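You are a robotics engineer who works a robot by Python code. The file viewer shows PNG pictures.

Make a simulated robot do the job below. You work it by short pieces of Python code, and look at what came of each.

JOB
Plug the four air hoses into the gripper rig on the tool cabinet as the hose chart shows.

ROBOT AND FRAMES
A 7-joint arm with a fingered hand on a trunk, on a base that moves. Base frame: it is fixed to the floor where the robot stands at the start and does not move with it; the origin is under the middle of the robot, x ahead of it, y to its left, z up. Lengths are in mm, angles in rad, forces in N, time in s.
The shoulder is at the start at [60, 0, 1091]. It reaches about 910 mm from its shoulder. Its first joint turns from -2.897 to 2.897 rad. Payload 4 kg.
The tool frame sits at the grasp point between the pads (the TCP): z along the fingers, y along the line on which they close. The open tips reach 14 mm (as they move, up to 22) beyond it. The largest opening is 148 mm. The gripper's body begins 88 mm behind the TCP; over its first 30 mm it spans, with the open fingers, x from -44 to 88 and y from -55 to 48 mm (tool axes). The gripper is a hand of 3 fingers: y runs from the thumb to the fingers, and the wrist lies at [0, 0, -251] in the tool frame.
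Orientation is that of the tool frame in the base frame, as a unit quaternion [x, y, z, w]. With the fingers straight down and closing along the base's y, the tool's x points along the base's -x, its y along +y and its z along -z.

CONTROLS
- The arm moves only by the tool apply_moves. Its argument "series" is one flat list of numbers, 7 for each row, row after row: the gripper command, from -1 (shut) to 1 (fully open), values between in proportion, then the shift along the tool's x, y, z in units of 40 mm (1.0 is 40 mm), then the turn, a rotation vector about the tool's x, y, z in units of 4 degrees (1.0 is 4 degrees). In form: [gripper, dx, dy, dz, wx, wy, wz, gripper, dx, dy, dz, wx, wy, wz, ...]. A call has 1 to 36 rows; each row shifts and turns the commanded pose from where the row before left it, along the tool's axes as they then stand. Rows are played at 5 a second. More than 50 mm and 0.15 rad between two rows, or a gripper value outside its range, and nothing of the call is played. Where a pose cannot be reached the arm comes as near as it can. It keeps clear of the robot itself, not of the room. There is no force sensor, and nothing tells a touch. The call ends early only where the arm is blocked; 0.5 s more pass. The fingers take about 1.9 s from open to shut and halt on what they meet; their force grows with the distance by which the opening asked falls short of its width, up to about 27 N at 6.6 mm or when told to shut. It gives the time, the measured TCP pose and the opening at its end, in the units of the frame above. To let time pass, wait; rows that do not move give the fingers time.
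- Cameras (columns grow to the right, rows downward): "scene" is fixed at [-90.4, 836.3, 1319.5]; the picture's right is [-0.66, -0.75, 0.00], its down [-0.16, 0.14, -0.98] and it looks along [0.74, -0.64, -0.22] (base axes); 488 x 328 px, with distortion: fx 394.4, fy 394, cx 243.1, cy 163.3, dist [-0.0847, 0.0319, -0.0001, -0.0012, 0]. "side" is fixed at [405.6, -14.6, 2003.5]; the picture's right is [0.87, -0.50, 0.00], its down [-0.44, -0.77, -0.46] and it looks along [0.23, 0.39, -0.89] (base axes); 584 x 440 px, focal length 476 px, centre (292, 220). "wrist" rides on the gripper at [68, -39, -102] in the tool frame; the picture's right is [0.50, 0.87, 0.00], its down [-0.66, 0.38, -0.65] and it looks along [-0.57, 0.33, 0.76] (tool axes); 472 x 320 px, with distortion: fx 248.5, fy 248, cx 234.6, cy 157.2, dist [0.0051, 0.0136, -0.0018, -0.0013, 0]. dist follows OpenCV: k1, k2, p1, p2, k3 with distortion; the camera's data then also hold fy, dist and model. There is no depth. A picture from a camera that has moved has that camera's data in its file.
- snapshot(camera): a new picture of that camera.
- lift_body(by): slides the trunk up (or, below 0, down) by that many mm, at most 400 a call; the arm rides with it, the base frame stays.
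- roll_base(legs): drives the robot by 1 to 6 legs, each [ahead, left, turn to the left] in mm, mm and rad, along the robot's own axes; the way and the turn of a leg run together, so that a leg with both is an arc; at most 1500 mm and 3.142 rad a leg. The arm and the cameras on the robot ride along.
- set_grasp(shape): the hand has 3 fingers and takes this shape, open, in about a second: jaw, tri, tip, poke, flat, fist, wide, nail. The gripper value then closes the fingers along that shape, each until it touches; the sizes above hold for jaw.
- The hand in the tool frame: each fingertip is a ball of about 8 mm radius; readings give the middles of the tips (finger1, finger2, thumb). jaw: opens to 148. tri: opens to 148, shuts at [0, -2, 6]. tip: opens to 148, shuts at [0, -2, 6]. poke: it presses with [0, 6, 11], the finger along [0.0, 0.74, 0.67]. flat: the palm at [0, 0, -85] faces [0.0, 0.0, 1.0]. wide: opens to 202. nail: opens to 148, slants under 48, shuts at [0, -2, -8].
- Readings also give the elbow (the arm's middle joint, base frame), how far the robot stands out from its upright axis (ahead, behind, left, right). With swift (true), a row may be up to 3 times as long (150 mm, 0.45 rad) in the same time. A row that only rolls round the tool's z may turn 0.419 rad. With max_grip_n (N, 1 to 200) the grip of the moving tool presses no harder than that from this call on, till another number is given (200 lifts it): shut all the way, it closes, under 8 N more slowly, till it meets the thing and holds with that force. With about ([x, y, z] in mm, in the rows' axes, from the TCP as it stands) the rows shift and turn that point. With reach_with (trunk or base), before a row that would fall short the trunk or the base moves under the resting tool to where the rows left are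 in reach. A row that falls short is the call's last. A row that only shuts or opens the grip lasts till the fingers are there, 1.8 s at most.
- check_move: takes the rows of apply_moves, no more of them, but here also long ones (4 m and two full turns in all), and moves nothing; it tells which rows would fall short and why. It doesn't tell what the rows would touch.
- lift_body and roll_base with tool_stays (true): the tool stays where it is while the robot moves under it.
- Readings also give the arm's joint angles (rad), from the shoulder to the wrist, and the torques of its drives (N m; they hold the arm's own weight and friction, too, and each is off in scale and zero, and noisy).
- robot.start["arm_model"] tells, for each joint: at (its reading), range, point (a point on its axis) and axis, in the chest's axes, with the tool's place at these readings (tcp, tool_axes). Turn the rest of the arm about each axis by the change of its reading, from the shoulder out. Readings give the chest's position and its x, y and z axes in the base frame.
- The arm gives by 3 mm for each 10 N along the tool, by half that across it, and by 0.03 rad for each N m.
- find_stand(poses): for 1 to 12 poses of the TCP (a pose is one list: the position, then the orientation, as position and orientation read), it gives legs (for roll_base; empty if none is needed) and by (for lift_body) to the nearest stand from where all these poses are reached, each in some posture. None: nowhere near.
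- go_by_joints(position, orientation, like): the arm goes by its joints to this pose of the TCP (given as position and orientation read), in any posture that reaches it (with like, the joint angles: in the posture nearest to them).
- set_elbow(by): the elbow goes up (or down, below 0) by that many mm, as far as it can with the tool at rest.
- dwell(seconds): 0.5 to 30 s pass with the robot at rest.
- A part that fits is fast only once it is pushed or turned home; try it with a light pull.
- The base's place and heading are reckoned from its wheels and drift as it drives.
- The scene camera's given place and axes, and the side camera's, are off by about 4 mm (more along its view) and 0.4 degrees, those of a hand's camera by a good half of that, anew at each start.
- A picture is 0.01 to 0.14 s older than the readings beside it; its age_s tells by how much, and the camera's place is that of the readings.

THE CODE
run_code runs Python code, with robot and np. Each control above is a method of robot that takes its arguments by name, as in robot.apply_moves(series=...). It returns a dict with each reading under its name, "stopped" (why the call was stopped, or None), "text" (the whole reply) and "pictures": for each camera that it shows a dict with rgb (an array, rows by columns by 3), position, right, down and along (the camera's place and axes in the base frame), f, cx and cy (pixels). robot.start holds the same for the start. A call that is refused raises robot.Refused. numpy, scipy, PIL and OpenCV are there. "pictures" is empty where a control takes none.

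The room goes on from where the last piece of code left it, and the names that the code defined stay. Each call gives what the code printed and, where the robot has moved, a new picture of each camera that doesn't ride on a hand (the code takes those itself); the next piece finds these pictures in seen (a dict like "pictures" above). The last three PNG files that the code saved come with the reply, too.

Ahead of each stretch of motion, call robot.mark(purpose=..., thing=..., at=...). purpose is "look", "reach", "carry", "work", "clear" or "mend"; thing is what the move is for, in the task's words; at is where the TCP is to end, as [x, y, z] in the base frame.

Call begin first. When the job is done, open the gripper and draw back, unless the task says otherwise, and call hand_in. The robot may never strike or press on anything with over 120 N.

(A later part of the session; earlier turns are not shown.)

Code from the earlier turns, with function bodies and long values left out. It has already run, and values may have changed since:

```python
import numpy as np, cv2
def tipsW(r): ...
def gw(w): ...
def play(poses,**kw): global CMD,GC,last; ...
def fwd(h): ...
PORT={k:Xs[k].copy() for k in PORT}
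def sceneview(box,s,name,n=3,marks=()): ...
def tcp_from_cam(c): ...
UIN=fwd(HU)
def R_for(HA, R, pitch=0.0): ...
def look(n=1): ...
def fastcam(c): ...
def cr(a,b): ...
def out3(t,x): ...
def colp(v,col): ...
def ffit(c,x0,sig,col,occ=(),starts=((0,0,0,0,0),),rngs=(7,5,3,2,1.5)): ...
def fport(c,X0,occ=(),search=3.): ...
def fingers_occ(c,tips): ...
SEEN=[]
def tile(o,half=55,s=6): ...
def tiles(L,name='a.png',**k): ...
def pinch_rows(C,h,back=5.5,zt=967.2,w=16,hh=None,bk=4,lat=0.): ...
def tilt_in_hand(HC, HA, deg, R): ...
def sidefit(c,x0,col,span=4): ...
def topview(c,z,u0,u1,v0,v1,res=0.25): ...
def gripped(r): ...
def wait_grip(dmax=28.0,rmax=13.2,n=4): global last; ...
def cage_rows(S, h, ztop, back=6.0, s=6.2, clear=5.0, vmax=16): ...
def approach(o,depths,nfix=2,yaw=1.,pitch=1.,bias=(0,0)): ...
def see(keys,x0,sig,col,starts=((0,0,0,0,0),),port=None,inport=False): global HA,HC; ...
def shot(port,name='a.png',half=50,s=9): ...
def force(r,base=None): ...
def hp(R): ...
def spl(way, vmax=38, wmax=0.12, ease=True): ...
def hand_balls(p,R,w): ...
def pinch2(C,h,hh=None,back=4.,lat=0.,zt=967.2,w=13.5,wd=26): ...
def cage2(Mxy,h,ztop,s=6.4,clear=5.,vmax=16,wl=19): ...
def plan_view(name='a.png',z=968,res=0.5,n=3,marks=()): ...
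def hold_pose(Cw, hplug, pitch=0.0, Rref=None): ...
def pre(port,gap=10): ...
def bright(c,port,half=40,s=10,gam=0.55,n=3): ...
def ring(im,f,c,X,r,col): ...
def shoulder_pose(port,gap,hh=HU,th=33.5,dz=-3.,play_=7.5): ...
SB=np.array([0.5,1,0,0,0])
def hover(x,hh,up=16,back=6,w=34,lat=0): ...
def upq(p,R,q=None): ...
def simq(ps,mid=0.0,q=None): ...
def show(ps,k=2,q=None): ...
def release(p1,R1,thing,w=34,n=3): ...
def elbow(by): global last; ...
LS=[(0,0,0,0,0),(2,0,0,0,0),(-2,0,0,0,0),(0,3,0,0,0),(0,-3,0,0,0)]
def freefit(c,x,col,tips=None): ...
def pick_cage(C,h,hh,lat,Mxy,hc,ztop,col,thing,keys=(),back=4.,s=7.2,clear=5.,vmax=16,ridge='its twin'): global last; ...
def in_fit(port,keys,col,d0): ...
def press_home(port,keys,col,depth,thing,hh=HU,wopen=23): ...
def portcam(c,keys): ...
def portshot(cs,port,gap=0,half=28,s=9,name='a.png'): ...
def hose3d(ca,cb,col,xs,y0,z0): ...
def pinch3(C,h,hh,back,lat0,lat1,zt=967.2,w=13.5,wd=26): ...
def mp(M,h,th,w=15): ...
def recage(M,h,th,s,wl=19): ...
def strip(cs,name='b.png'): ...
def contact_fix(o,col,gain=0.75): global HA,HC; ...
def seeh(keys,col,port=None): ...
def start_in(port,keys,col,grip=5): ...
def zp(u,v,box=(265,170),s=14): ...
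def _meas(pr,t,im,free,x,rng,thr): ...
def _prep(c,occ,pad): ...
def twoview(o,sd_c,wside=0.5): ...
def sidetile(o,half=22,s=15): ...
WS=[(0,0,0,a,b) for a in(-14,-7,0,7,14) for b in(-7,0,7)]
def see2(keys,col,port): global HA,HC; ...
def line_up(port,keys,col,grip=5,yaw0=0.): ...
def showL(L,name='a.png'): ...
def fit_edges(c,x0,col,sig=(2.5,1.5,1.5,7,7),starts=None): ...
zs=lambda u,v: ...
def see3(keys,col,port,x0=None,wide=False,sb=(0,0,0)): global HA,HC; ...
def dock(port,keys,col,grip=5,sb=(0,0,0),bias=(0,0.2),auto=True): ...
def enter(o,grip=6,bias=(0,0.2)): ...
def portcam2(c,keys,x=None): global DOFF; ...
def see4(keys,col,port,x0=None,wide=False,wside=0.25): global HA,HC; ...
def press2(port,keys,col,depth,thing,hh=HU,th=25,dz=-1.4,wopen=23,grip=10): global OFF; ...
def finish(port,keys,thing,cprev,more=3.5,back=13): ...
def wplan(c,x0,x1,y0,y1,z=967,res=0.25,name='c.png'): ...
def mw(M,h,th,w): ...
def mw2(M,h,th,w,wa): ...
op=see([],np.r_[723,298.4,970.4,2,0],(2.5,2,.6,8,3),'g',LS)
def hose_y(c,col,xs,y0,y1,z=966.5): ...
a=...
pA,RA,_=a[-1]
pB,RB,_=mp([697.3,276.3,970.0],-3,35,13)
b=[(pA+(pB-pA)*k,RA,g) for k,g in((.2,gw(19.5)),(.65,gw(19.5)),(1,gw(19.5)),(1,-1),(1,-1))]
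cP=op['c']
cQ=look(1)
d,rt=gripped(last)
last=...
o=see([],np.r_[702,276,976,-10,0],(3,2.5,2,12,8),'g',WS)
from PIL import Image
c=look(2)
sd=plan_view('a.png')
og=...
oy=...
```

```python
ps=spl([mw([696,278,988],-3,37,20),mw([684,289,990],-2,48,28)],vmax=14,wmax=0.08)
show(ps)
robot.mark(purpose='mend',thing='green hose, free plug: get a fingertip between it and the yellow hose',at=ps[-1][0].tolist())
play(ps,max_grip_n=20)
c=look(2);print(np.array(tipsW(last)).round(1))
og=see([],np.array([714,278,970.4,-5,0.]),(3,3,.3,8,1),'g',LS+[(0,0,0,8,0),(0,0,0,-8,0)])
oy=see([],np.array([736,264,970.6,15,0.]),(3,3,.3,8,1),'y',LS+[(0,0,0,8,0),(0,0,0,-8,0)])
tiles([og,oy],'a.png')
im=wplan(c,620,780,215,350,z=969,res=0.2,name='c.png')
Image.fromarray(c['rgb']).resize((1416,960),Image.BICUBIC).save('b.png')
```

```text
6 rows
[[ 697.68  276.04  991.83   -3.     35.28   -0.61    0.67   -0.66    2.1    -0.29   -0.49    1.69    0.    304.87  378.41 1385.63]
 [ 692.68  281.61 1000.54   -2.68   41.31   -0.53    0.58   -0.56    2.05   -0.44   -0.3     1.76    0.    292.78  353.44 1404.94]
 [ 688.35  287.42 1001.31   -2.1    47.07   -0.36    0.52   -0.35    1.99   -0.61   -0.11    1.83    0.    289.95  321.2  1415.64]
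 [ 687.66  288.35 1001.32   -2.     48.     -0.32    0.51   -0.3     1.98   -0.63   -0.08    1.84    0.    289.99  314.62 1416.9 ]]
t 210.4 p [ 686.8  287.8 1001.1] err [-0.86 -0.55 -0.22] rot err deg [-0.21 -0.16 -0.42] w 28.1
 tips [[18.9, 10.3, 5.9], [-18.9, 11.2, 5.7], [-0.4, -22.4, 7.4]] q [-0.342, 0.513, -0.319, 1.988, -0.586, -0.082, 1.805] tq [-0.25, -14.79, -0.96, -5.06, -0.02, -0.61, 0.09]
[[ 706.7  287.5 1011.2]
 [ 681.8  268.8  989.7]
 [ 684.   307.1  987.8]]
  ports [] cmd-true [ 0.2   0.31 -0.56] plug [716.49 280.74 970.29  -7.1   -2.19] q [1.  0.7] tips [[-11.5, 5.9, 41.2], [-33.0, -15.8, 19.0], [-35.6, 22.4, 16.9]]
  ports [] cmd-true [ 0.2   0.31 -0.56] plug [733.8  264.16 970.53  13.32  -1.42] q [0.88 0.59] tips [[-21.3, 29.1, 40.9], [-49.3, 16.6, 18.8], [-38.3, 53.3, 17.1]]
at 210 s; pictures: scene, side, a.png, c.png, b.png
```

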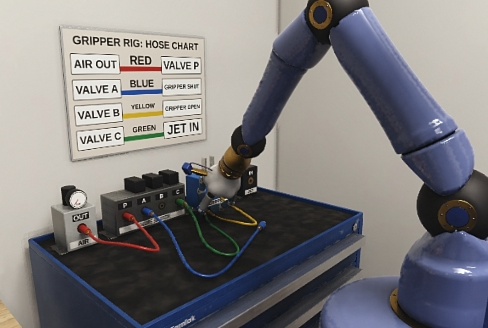

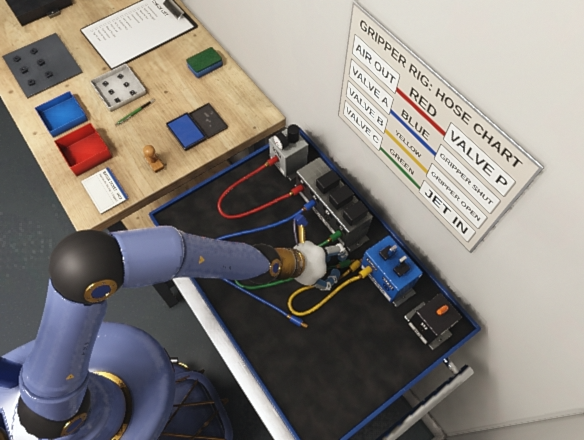

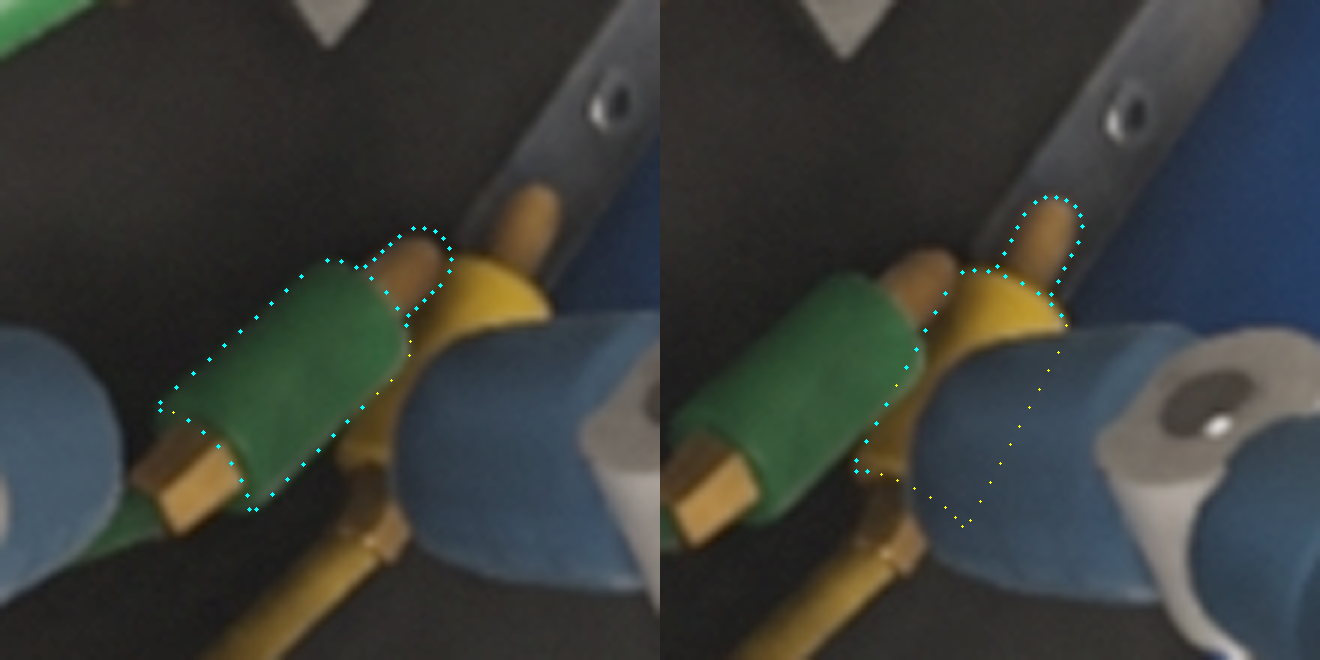

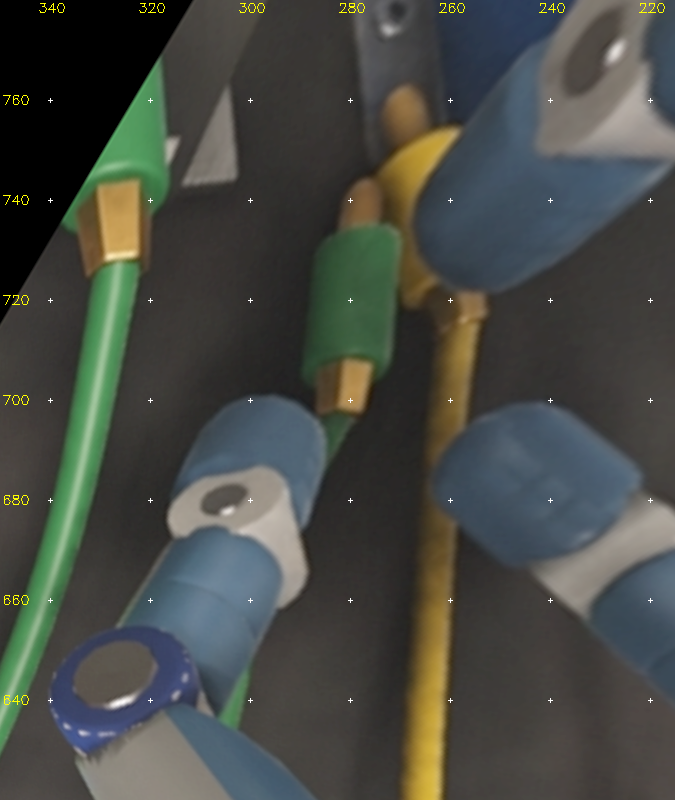

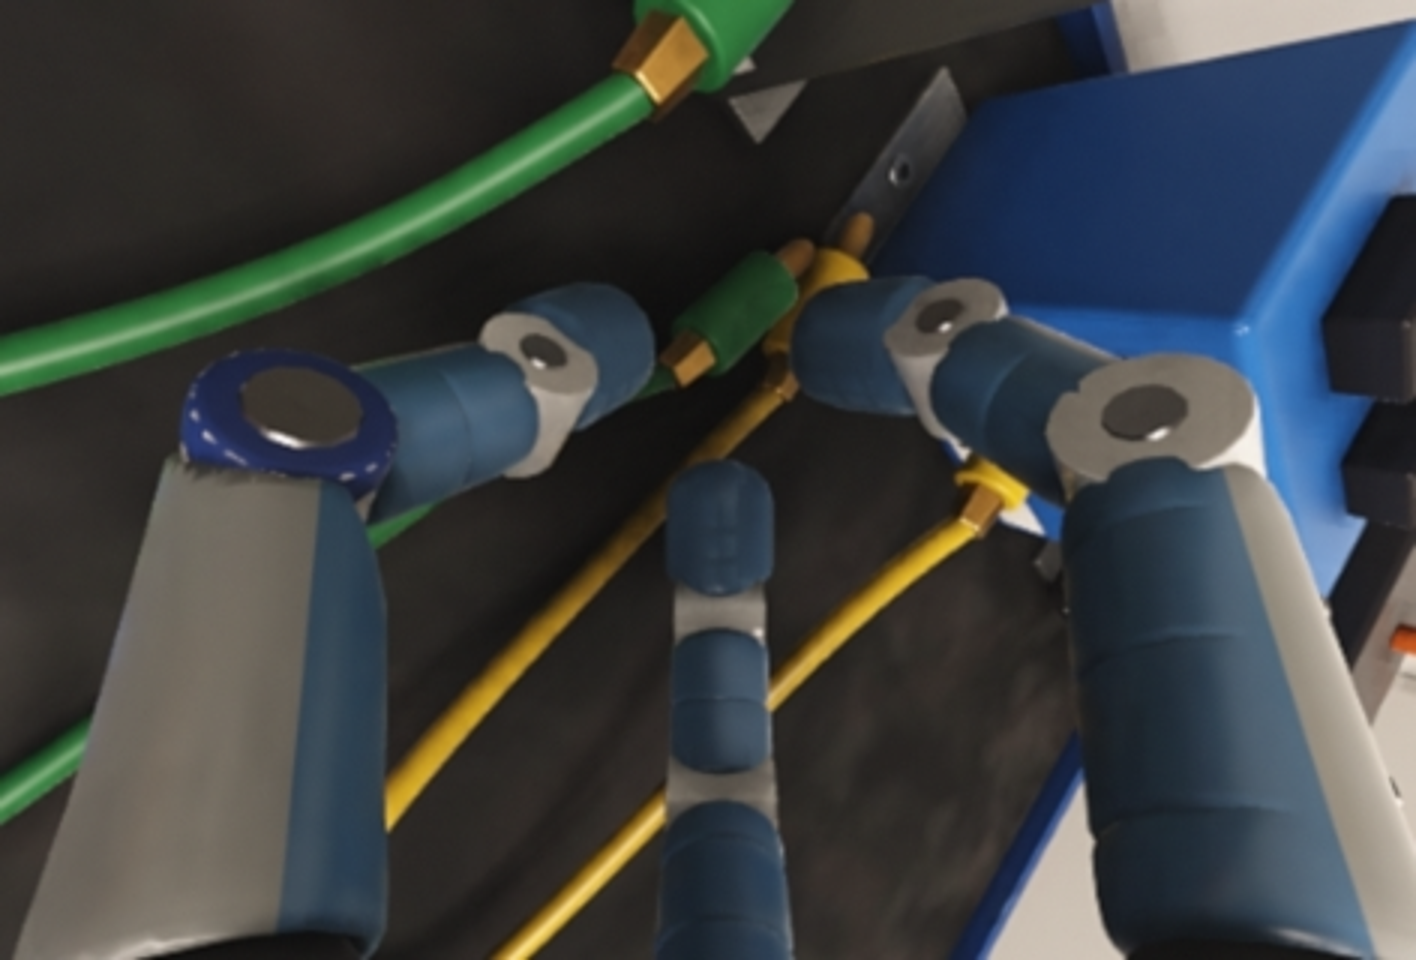

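```python
def mF(F,h,th,w):
    M=np.array(F,float)+fwd(h+90)*(w+16)/2*0.866
    return mw(M,h,th,w)
ps=[mF([687,272.5,982],-2,48,28),mF([689,273,974],-2,48,28),mF([690,273.5,969],-2,48,28),mF([692,275.5,968],-2,47,28),mF([696,278.5,968],-2.5,45,27),mF([700.5,282,968],-3,42.5,26),mF([705,285.5,968],-3.5,40,25),mF([708.5,288.5,968],-4,38,24),mF([710,290.5,967.8],-4,36.5,23)]
show(ps,1)
robot.mark(purpose='mend',thing='green hose, free plug: slide it clear of the yellow hose',at=ps[-1][0].tolist())
play(ps,max_grip_n=20)
c=look(2);print(np.array(tipsW(last)).round(1))
og=see([],np.array([716,301,970.4,-10,0.]),(5,5,.3,10,1),'g',LS+[(0,0,0,8,0),(0,0,0,-8,0),(5,0,0,0,0),(0,-6,0,-8,0),(0,6,0,8,0)])
tiles([og],'a.png')
im=wplan(c,620,780,225,360,z=969,res=0.2,name='c.png')
Image.fromarray(c['rgb']).resize((1416,960),Image.BICUBIC).save('b.png')
```

```text
9 rows
[[ 691.32  290.9   993.32   -2.     48.     -0.33    0.54   -0.31    1.97   -0.59   -0.1     1.81    0.    297.19  319.78 1412.15]
 [ 693.32  291.4   985.32   -2.     48.     -0.34    0.57   -0.33    1.97   -0.57   -0.12    1.81    0.    302.72  324.02 1407.14]
 [ 694.32  291.9   980.32   -2.     48.     -0.35    0.58   -0.34    1.96   -0.57   -0.13    1.81    0.    305.97  326.84 1403.98]
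 [ 696.12  293.9   979.39   -2.     47.     -0.4     0.6    -0.38    1.97   -0.54   -0.16    1.8     0.    306.72  335.17 1401.27]
 [ 699.67  296.45  979.34   -2.5    45.     -0.47    0.62   -0.47    1.98   -0.48   -0.21    1.8     0.    307.18  351.13 1396.  ]
 [ 703.62  299.52  979.29   -3.     42.5    -0.55    0.66   -0.55    1.99   -0.41   -0.28    1.78    0.    307.68  368.95 1388.79]
 [ 707.57  302.6   979.21   -3.5    40.     -0.62    0.7    -0.61    2.     -0.33   -0.34    1.77    0.    308.29  385.22 1380.74]
 [ 710.63  305.18  979.07   -4.     38.     -0.66    0.73   -0.66    2.01   -0.27   -0.38    1.76    0.    308.63  397.86 1373.6 ]
 [ 711.65  306.78  978.71   -4.     36.5    -0.69    0.75   -0.68    2.02   -0.24   -0.42    1.75    0.    308.9   405.57 1368.75]]
t 212.7 p [711.1 305.9 980.7] err [-0.55 -0.88  1.99] rot err deg [-0.01  0.07  0.14] w 21.1
 tips [[16.8, 10.6, 6.3], [-17.8, 11.1, 5.6], [-0.3, -19.3, 6.2]] q [-0.703, 0.747, -0.696, 2.018, -0.26, -0.415, 1.772] tq [-1.41, -12.96, -2.19, -4.43, 0.23, -0.88, 0.17]
[[727.9 304.  992.9]
 [708.5 287.5 969.4]
 [711.3 322.5 969. ]]
  ports [] cmd-true [ 0.04  0.53 -1.76] plug [719.82 304.06 970.32 -14.57  -1.36] q [0.64 0.47] tips [[7.7, 2.4, 22.5], [-6.4, -18.4, -1.3], [-12.5, 16.2, -1.8]]
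at 213 s; pictures: scene, side, a.png, c.png, b.png
```

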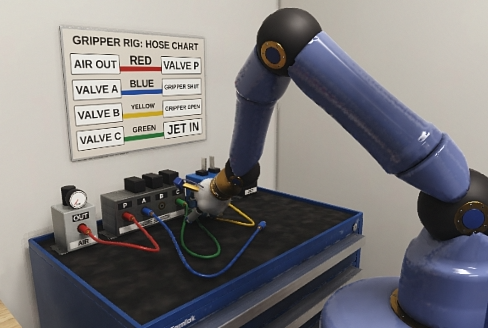

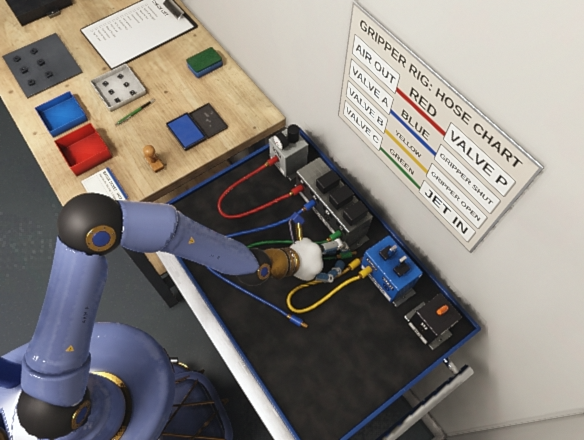

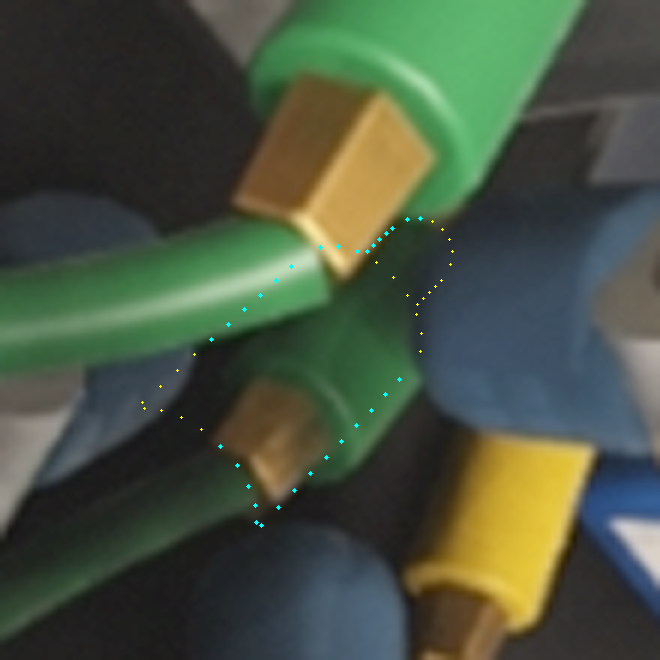

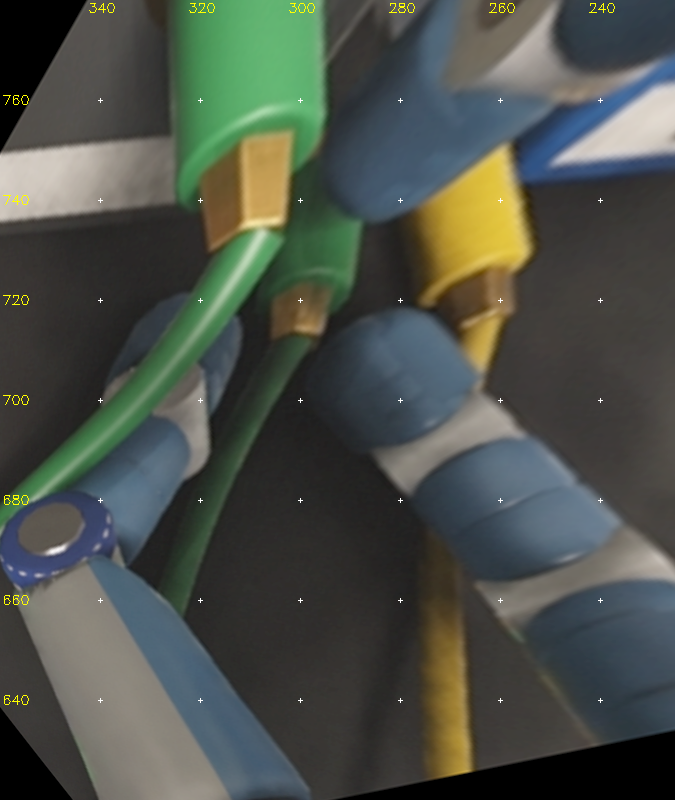

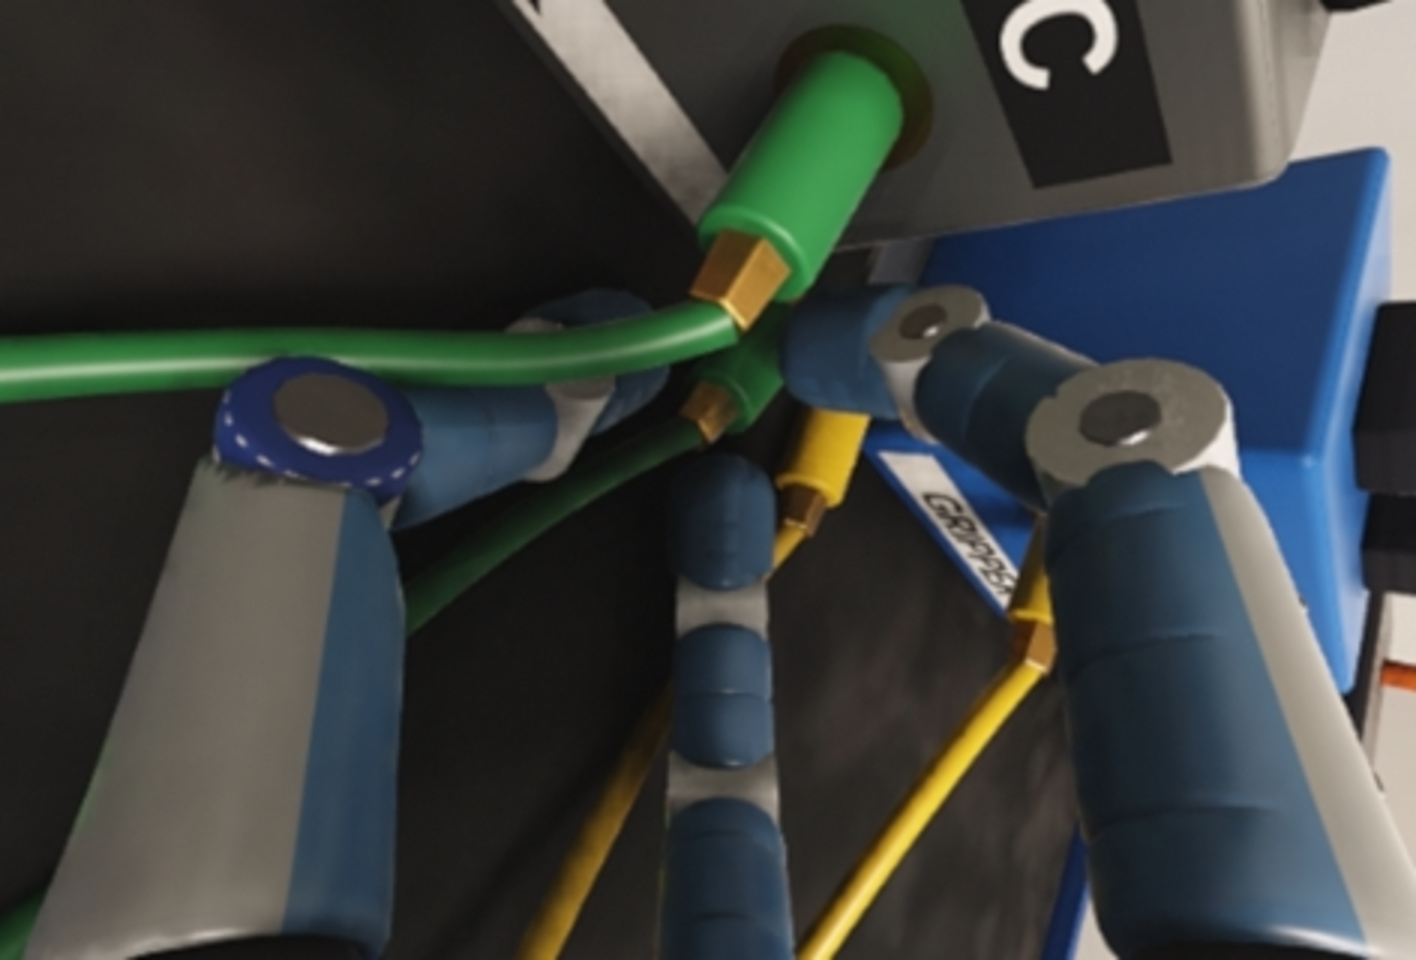

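```python
for i,o_ in enumerate(SEEN):
    if o_['x'][2]>1018: print(i,o_['x'].round(1),np.round(o_['qual'],2),o_['tips'].round(1).tolist(),np.round(hp(tcp_from_cam(o_['c'])[1]),0))
oc=fingers_occ(c,last['fingertips'])
pc=[(PORT['C']-UIN*t,8.5) for t in range(2,28,4)]+[(PORT['C']-UIN*t,6.5) for t in (30,34)]+[(PORT['C']-UIN*t-[0,0,(t-36)*0.15],4.5) for t in range(38,75,4)]
r_=ffit(c,np.array([730,298,970.4,-8,0.]),(3,3,.3,8,1),'g',oc[0]+oc[1]+oc[2]+pc,LS+[(0,0,0,8,0),(0,0,0,-8,0)],rngs=(4,3,2,1.5))
print(r_[:4])
o1=dict(og);o1['c']=c;o1['x']=r_[1];o1['dr']=r_[4]
oy=see([],np.array([734,266,970.6,12,0.]),(3,3,.3,8,1),'y',LS+[(0,0,0,8,0),(0,0,0,-8,0)])
tiles([o1,oy],'a.png')
sd=plan_view('b.png')
```

```text
40 [ 680.5  589.5 1024.5   12.1   11.4] [1.   0.72] [[5.2, -0.0, 11.8], [-6.7, -14.2, -3.8], [-4.7, 13.2, -6.4]] [ 6. 21.]
44 [ 679.7  589.4 1026.9   10.6   12.2] [1.   0.85] [[8.6, 3.2, 12.2], [2.2, -11.9, -1.8], [-0.6, 12.3, -3.2]] [13. 22.]
45 [ 681.2  588.2 1026.    -6.3   14.7] [1.  0.5] [[0.3, 0.0, 12.3], [-7.8, -12.6, -5.1], [-14.1, 10.8, -5.5]] [ 7. 21.]
46 [ 681.4  592.2 1026.    19.    11.9] [1.   0.77] [[-1.6, -2.4, 12.6], [-13.7, -12.4, -4.3], [-9.6, 11.3, -7.1]] [ 7. 21.]
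(np.float64(1.8926791378129728), array([731.49, 298.85, 970.4 ,  -8.72,  -0.11]), array([0.4 , 0.42, 0.3 , 2.39, 0.99]), (np.float64(1.0), np.float64(0.8961484982161542)))
  ports [] cmd-true [ 0.04  0.53 -1.76] plug [734.7  269.89 970.56  11.67  -0.3 ] q [1.   0.77] tips [[0.7, 35.0, 22.1], [-21.5, 22.8, -1.4], [-11.7, 56.5, -1.8]]
at 213 s; pictures: a.png, b.png
```

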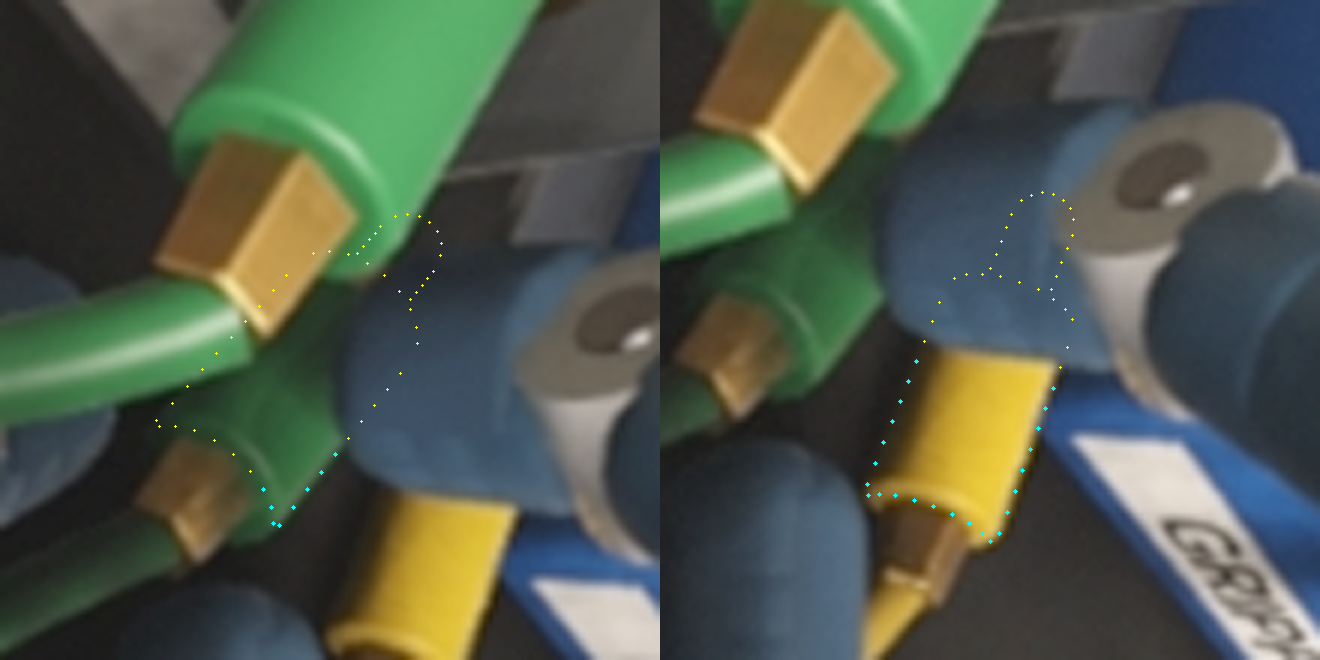

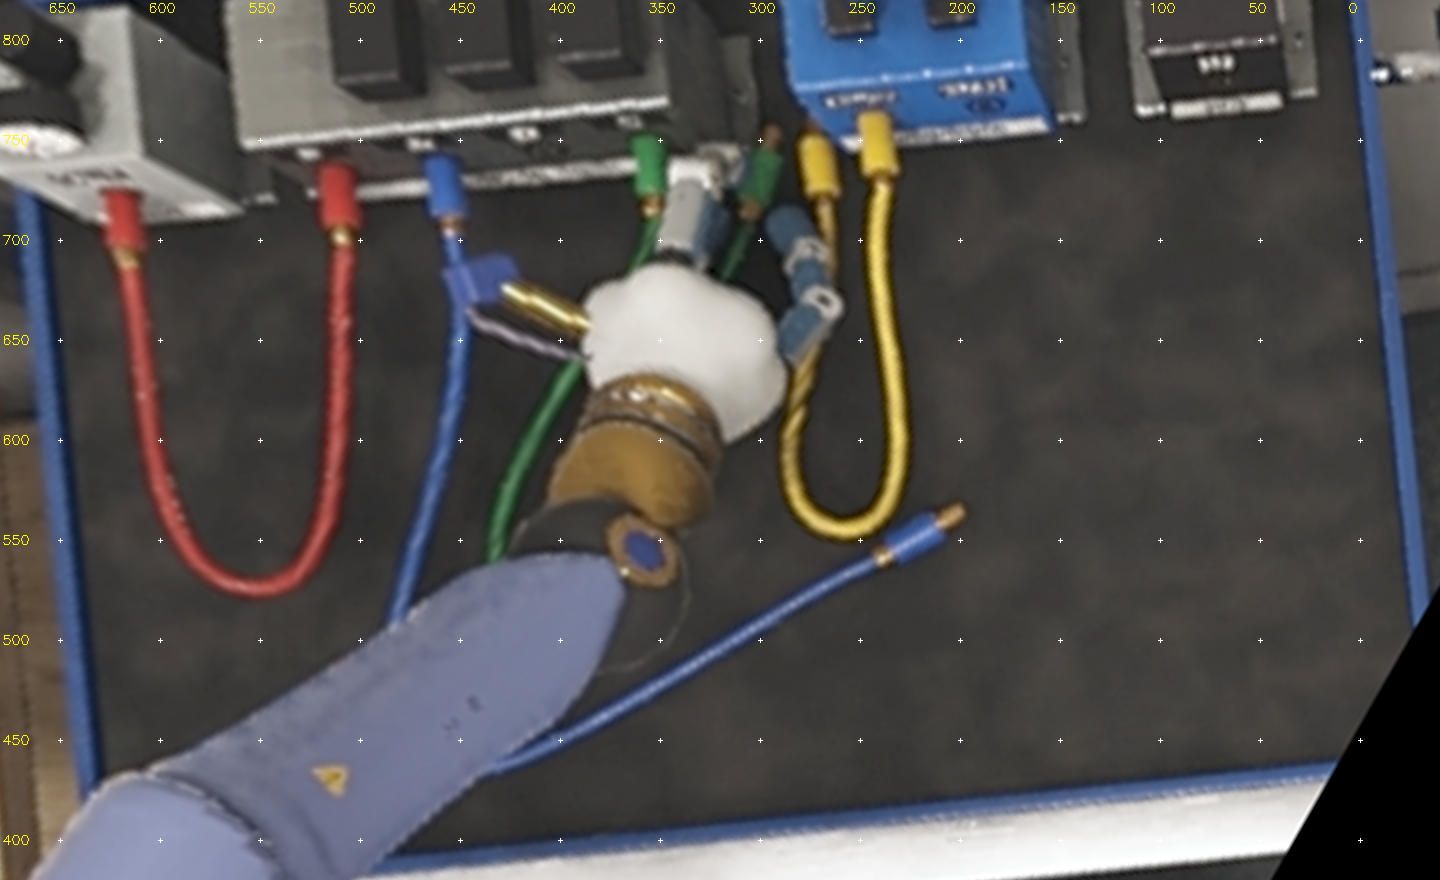

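```python
xs_=sidefit(sd,np.array([730,298,970.4,-12,0.]),'g',span=2)[1]-SB;print(xs_)
Cg=np.array([730.3,298.6,970.4]);hg=-11.5
a_=fwd(hg)
def Mg(b,z,lat=0): m=Cg-a_*b+fwd(hg+90)*lat;m[2]=z;return m
ps=[mw(Mg(19,971,0.5),-7,36,25),mw(Mg(13,971),-10,35,25),mw(Mg(7.5,970.5),-11.5,35,25),mw(Mg(5,969),-11.5,35,24)]
pG=mp(Mg(4.5,967.2),-11.5,35,17)
ps+=[(pG[0]+[0,0,1],pG[1],gw(21.5)),(pG[0],pG[1],gw(13.5)),(pG[0],pG[1],gw(13.5))]
show(ps,1)
robot.mark(purpose='reach',thing='green hose, free plug',at=ps[-1][0].tolist())
play(ps,max_grip_n=4.5)
print(wait_grip(rmax=14,n=2),gripped(last))
c=look(1);print(np.array(tipsW(last)).round(1))
im=wplan(c,660,790,235,360,z=969,res=0.2,name='c.png')
Image.fromarray(c['rgb']).resize((1416,960),Image.BICUBIC).save('b.png')
```

```text
[729.27 299.16 970.4  -16.13  -0.12]
7 rows
[[ 712.44  302.24  982.32   -7.     36.     -0.74    0.77   -0.73    2.01   -0.19   -0.39    1.78    0.    303.79  417.17 1363.72]
 [ 718.01  300.52  982.34  -10.     35.     -0.79    0.81   -0.78    1.98   -0.11   -0.36    1.78    0.    303.42  431.29 1353.67]
 [ 723.4   299.4   981.84  -11.5    35.     -0.79    0.83   -0.79    1.96   -0.08   -0.33    1.79    0.    305.11  435.39 1348.71]
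 [ 725.7   298.93  980.13  -11.5    35.     -0.79    0.84   -0.78    1.95   -0.08   -0.33    1.79    0.    307.3   435.   1346.86]
 [ 725.21  299.03  977.9   -11.5    35.     -0.79    0.84   -0.78    1.95   -0.08   -0.33    1.79    0.    307.97  435.93 1345.4 ]
 [ 725.21  299.03  976.9   -11.5    35.     -0.79    0.85   -0.78    1.95   -0.08   -0.34    1.8     0.    308.41  436.25 1344.68]
 [ 725.21  299.03  976.9   -11.5    35.     -0.79    0.85   -0.78    1.95   -0.08   -0.34    1.8     0.    308.41  436.25 1344.68]]
t 214.3 p [722.6 301.4 978.7] err [-2.61  2.37  1.8 ] rot err deg [-0.2  -0.18  0.64] w 24.7
 tips [[10.1, 6.1, 3.2], [-12.2, 7.2, 2.7], [-0.4, -17.9, 3.5]] q [-0.794, 0.836, -0.778, 1.962, -0.077, -0.347, 1.78] tq [1.67, -15.36, -5.6, -5.2, 0.59, -0.84, 0.29]
True (np.float64(27.746891717812282), np.float64(11.79685657822283))
[[731.8 299.4 986.6]
 [718.5 289.6 971.5]
 [723.1 316.9 969. ]]
at 214 s; pictures: scene, side, c.png, b.png
```

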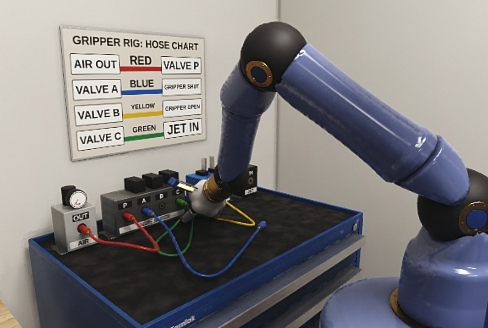

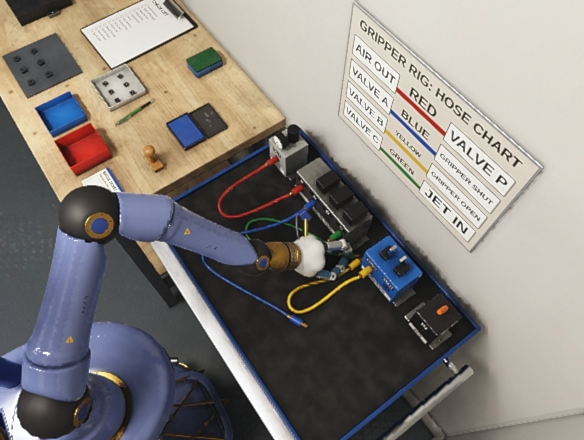

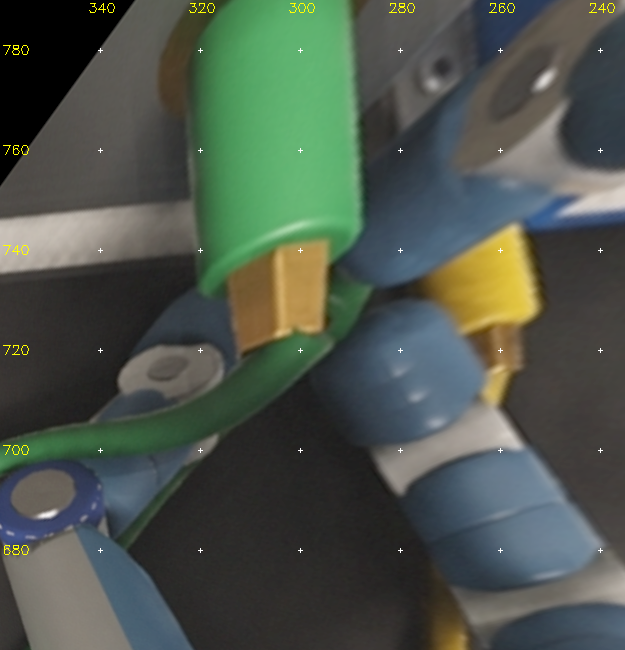

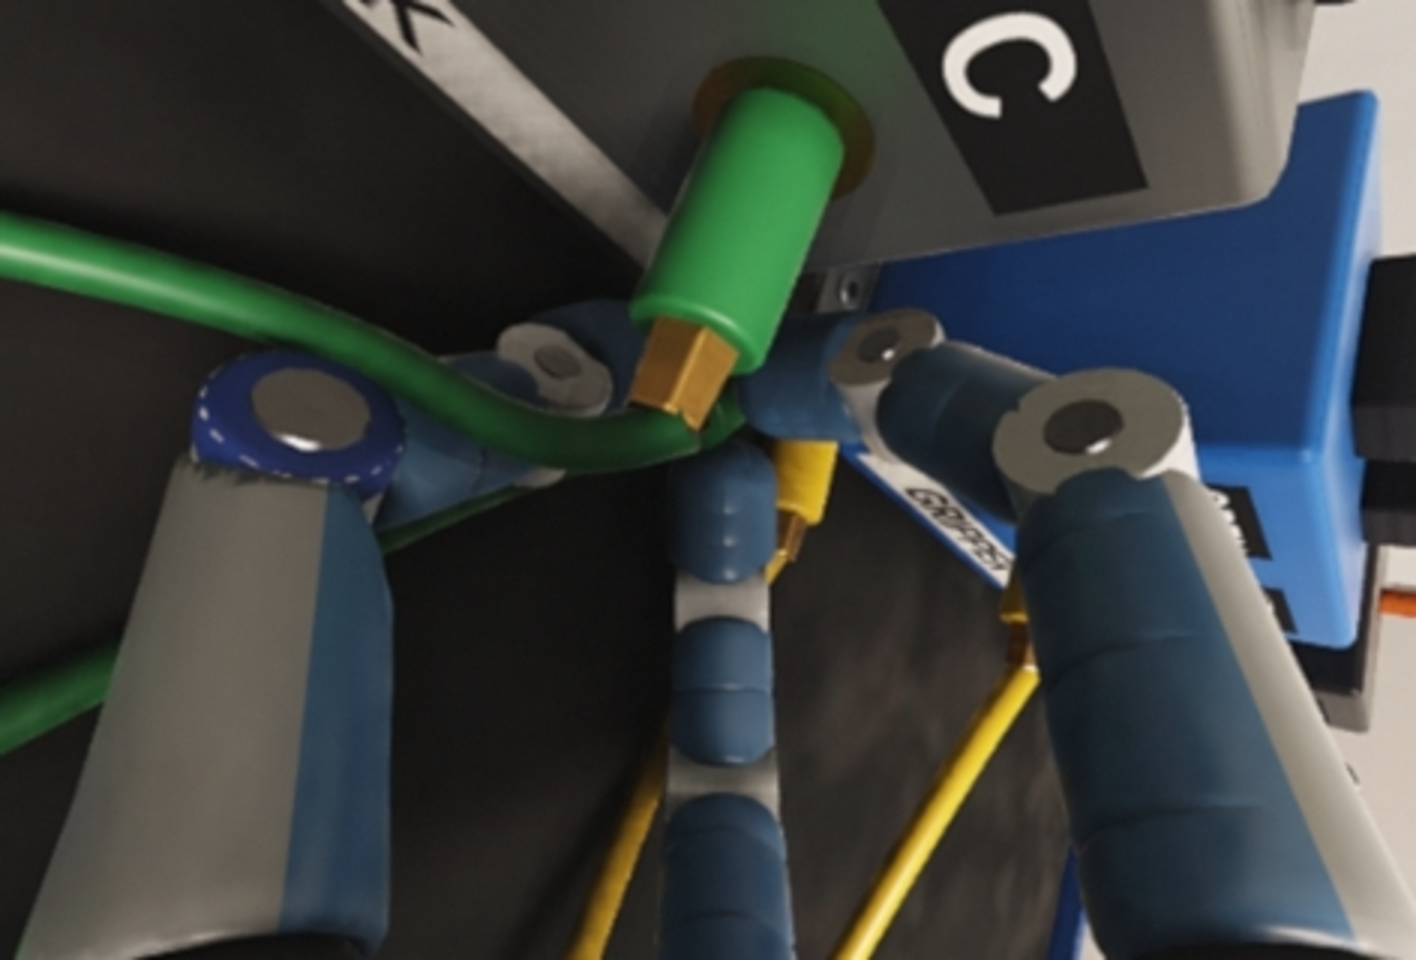

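```python
ps=spl([mp([712,302,967.6],-9,35,17),mp([699,302,967.6],-5,35,17)],vmax=9,wmax=0.06)
show(ps,1)
robot.mark(purpose='carry',thing='green hose, free plug: draw it out from under the C plug',at=ps[-1][0].tolist())
play(ps)
print(gripped(last));print(np.array(tipsW(last)).round(1))
o=see([],np.array([709,302,970.4,-10,0.]),(4,3,1.5,10,4),'g',LS+[(0,0,0,8,0),(0,0,0,-8,0)]);c=o['c']
tiles([o],'a.png')
im=wplan(c,640,780,235,360,z=969,res=0.2,name='c.png')
Image.fromarray(c['rgb']).resize((1416,960),Image.BICUBIC).save('b.png')
```

```text
6 rows
[[ 722.59  299.73  977.01  -11.16   35.     -0.79    0.84   -0.78    1.96   -0.08   -0.35    1.78    0.    307.42  435.38 1346.74]
 [ 717.29  300.93  977.2   -10.26   35.     -0.79    0.82   -0.77    1.99   -0.09   -0.37    1.78    0.    305.21  433.88 1350.17]
 [ 710.54  301.53  977.3    -8.82   35.     -0.78    0.81   -0.77    2.02   -0.11   -0.4     1.77    0.    303.26  430.12 1355.02]
 [ 703.75  301.53  977.3    -6.9    35.     -0.77    0.78   -0.75    2.05   -0.15   -0.44    1.76    0.    302.29  424.12 1360.43]
 [ 700.02  301.52  977.3    -5.62   35.     -0.75    0.77   -0.74    2.07   -0.18   -0.47    1.75    0.    302.1   420.03 1363.52]
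 [ 698.32  301.52  977.3    -5.     35.     -0.75    0.77   -0.74    2.08   -0.19   -0.48    1.75    0.    302.07  418.04 1364.92]]
t 216.0 p [697.7 301.6 977.8] err [-0.62  0.08  0.5 ] rot err deg [-0.12 -0.14 -0.02] w 17.9
 tips [[10.0, 5.7, 3.9], [-12.5, 7.5, 4.7], [-0.3, -15.1, 5.0]] q [-0.756, 0.761, -0.742, 2.082, -0.176, -0.48, 1.74] tq [0.28, -13.53, -3.09, -2.4, 0.07, -0.12, 0.07]
(np.float64(25.684431081883048), np.float64(11.510254037844387))
[[707.4 300.8 985. ]
 [696.4 288.9 969.3]
 [698.5 314.5 968.5]]
  ports [] cmd-true [-0.08 -0.09 -1.09] plug [706.61 298.88 971.16 -15.82   0.27] q [0.86 0.69] tips [[1.0, 2.3, 14.4], [-6.4, -12.2, -1.2], [-11.4, 13.0, -2.0]]
at 216 s; pictures: scene, side, a.png, c.png, b.png
```

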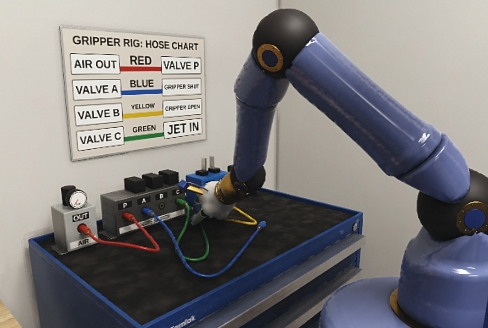

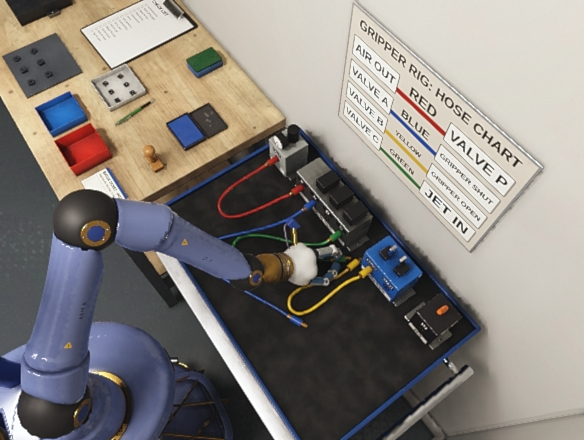

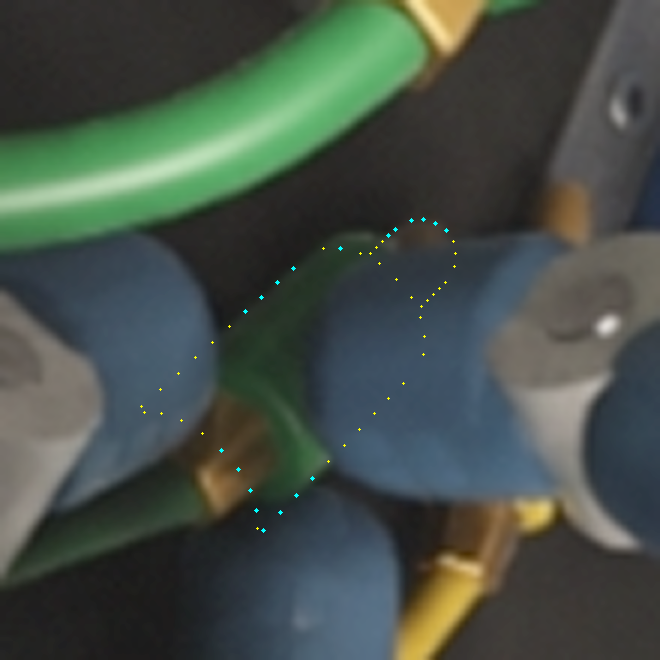

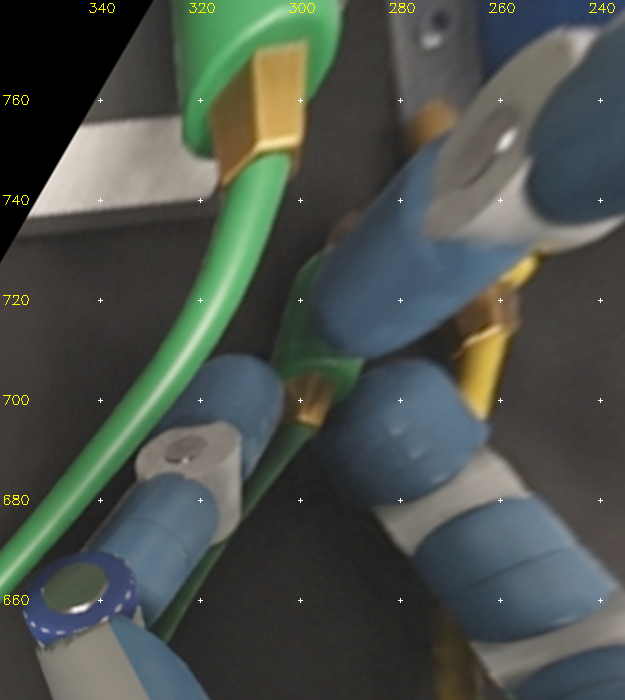

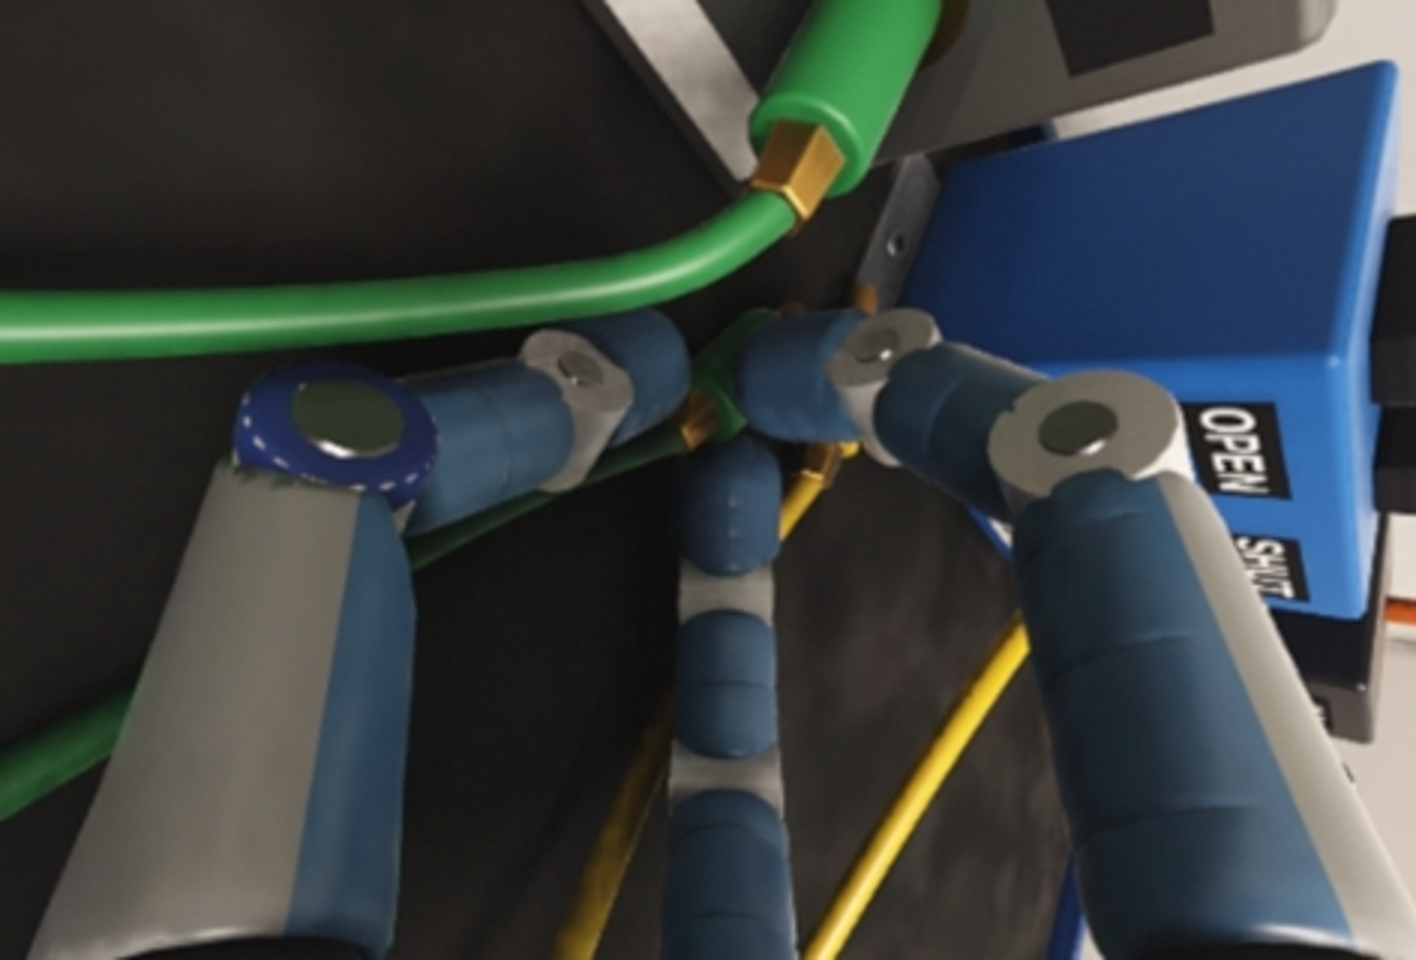

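```python
oc=fingers_occ(c,last['fingertips'])
r_=ffit(c,np.array([713,297,970.4,-15,0.]),(3,3,.3,8,1),'g',oc[0]+oc[1]+oc[2],LS+[(0,0,0,8,0),(0,0,0,-8,0)],rngs=(3,2,1.5))
print(r_[:4])
o1=dict(o);o1['x']=r_[1];o1['dr']=r_[4]
tiles([o1],'a.png')
sd=plan_view('b.png')
print(sidefit(sd,np.array([712,298,970.4,-15,0.]),'g',span=2)[1]-SB)
print(sidefit(sd,np.array([734,269,970.4,12,0.]),'y',span=2)[1]-SB)
```

```text
(np.float64(1.6491294637731422), array([711.  , 297.28, 970.32, -17.93,  -1.51]), array([0.29, 0.29, 0.3 , 0.65, 0.52]), (np.float64(1.0), np.float64(0.6784031159573561)))
[711.23 297.87 970.4  -25.21  -0.03]
[730.84 269.   970.4    6.98   0.05]
at 216 s; pictures: a.png, b.png
```

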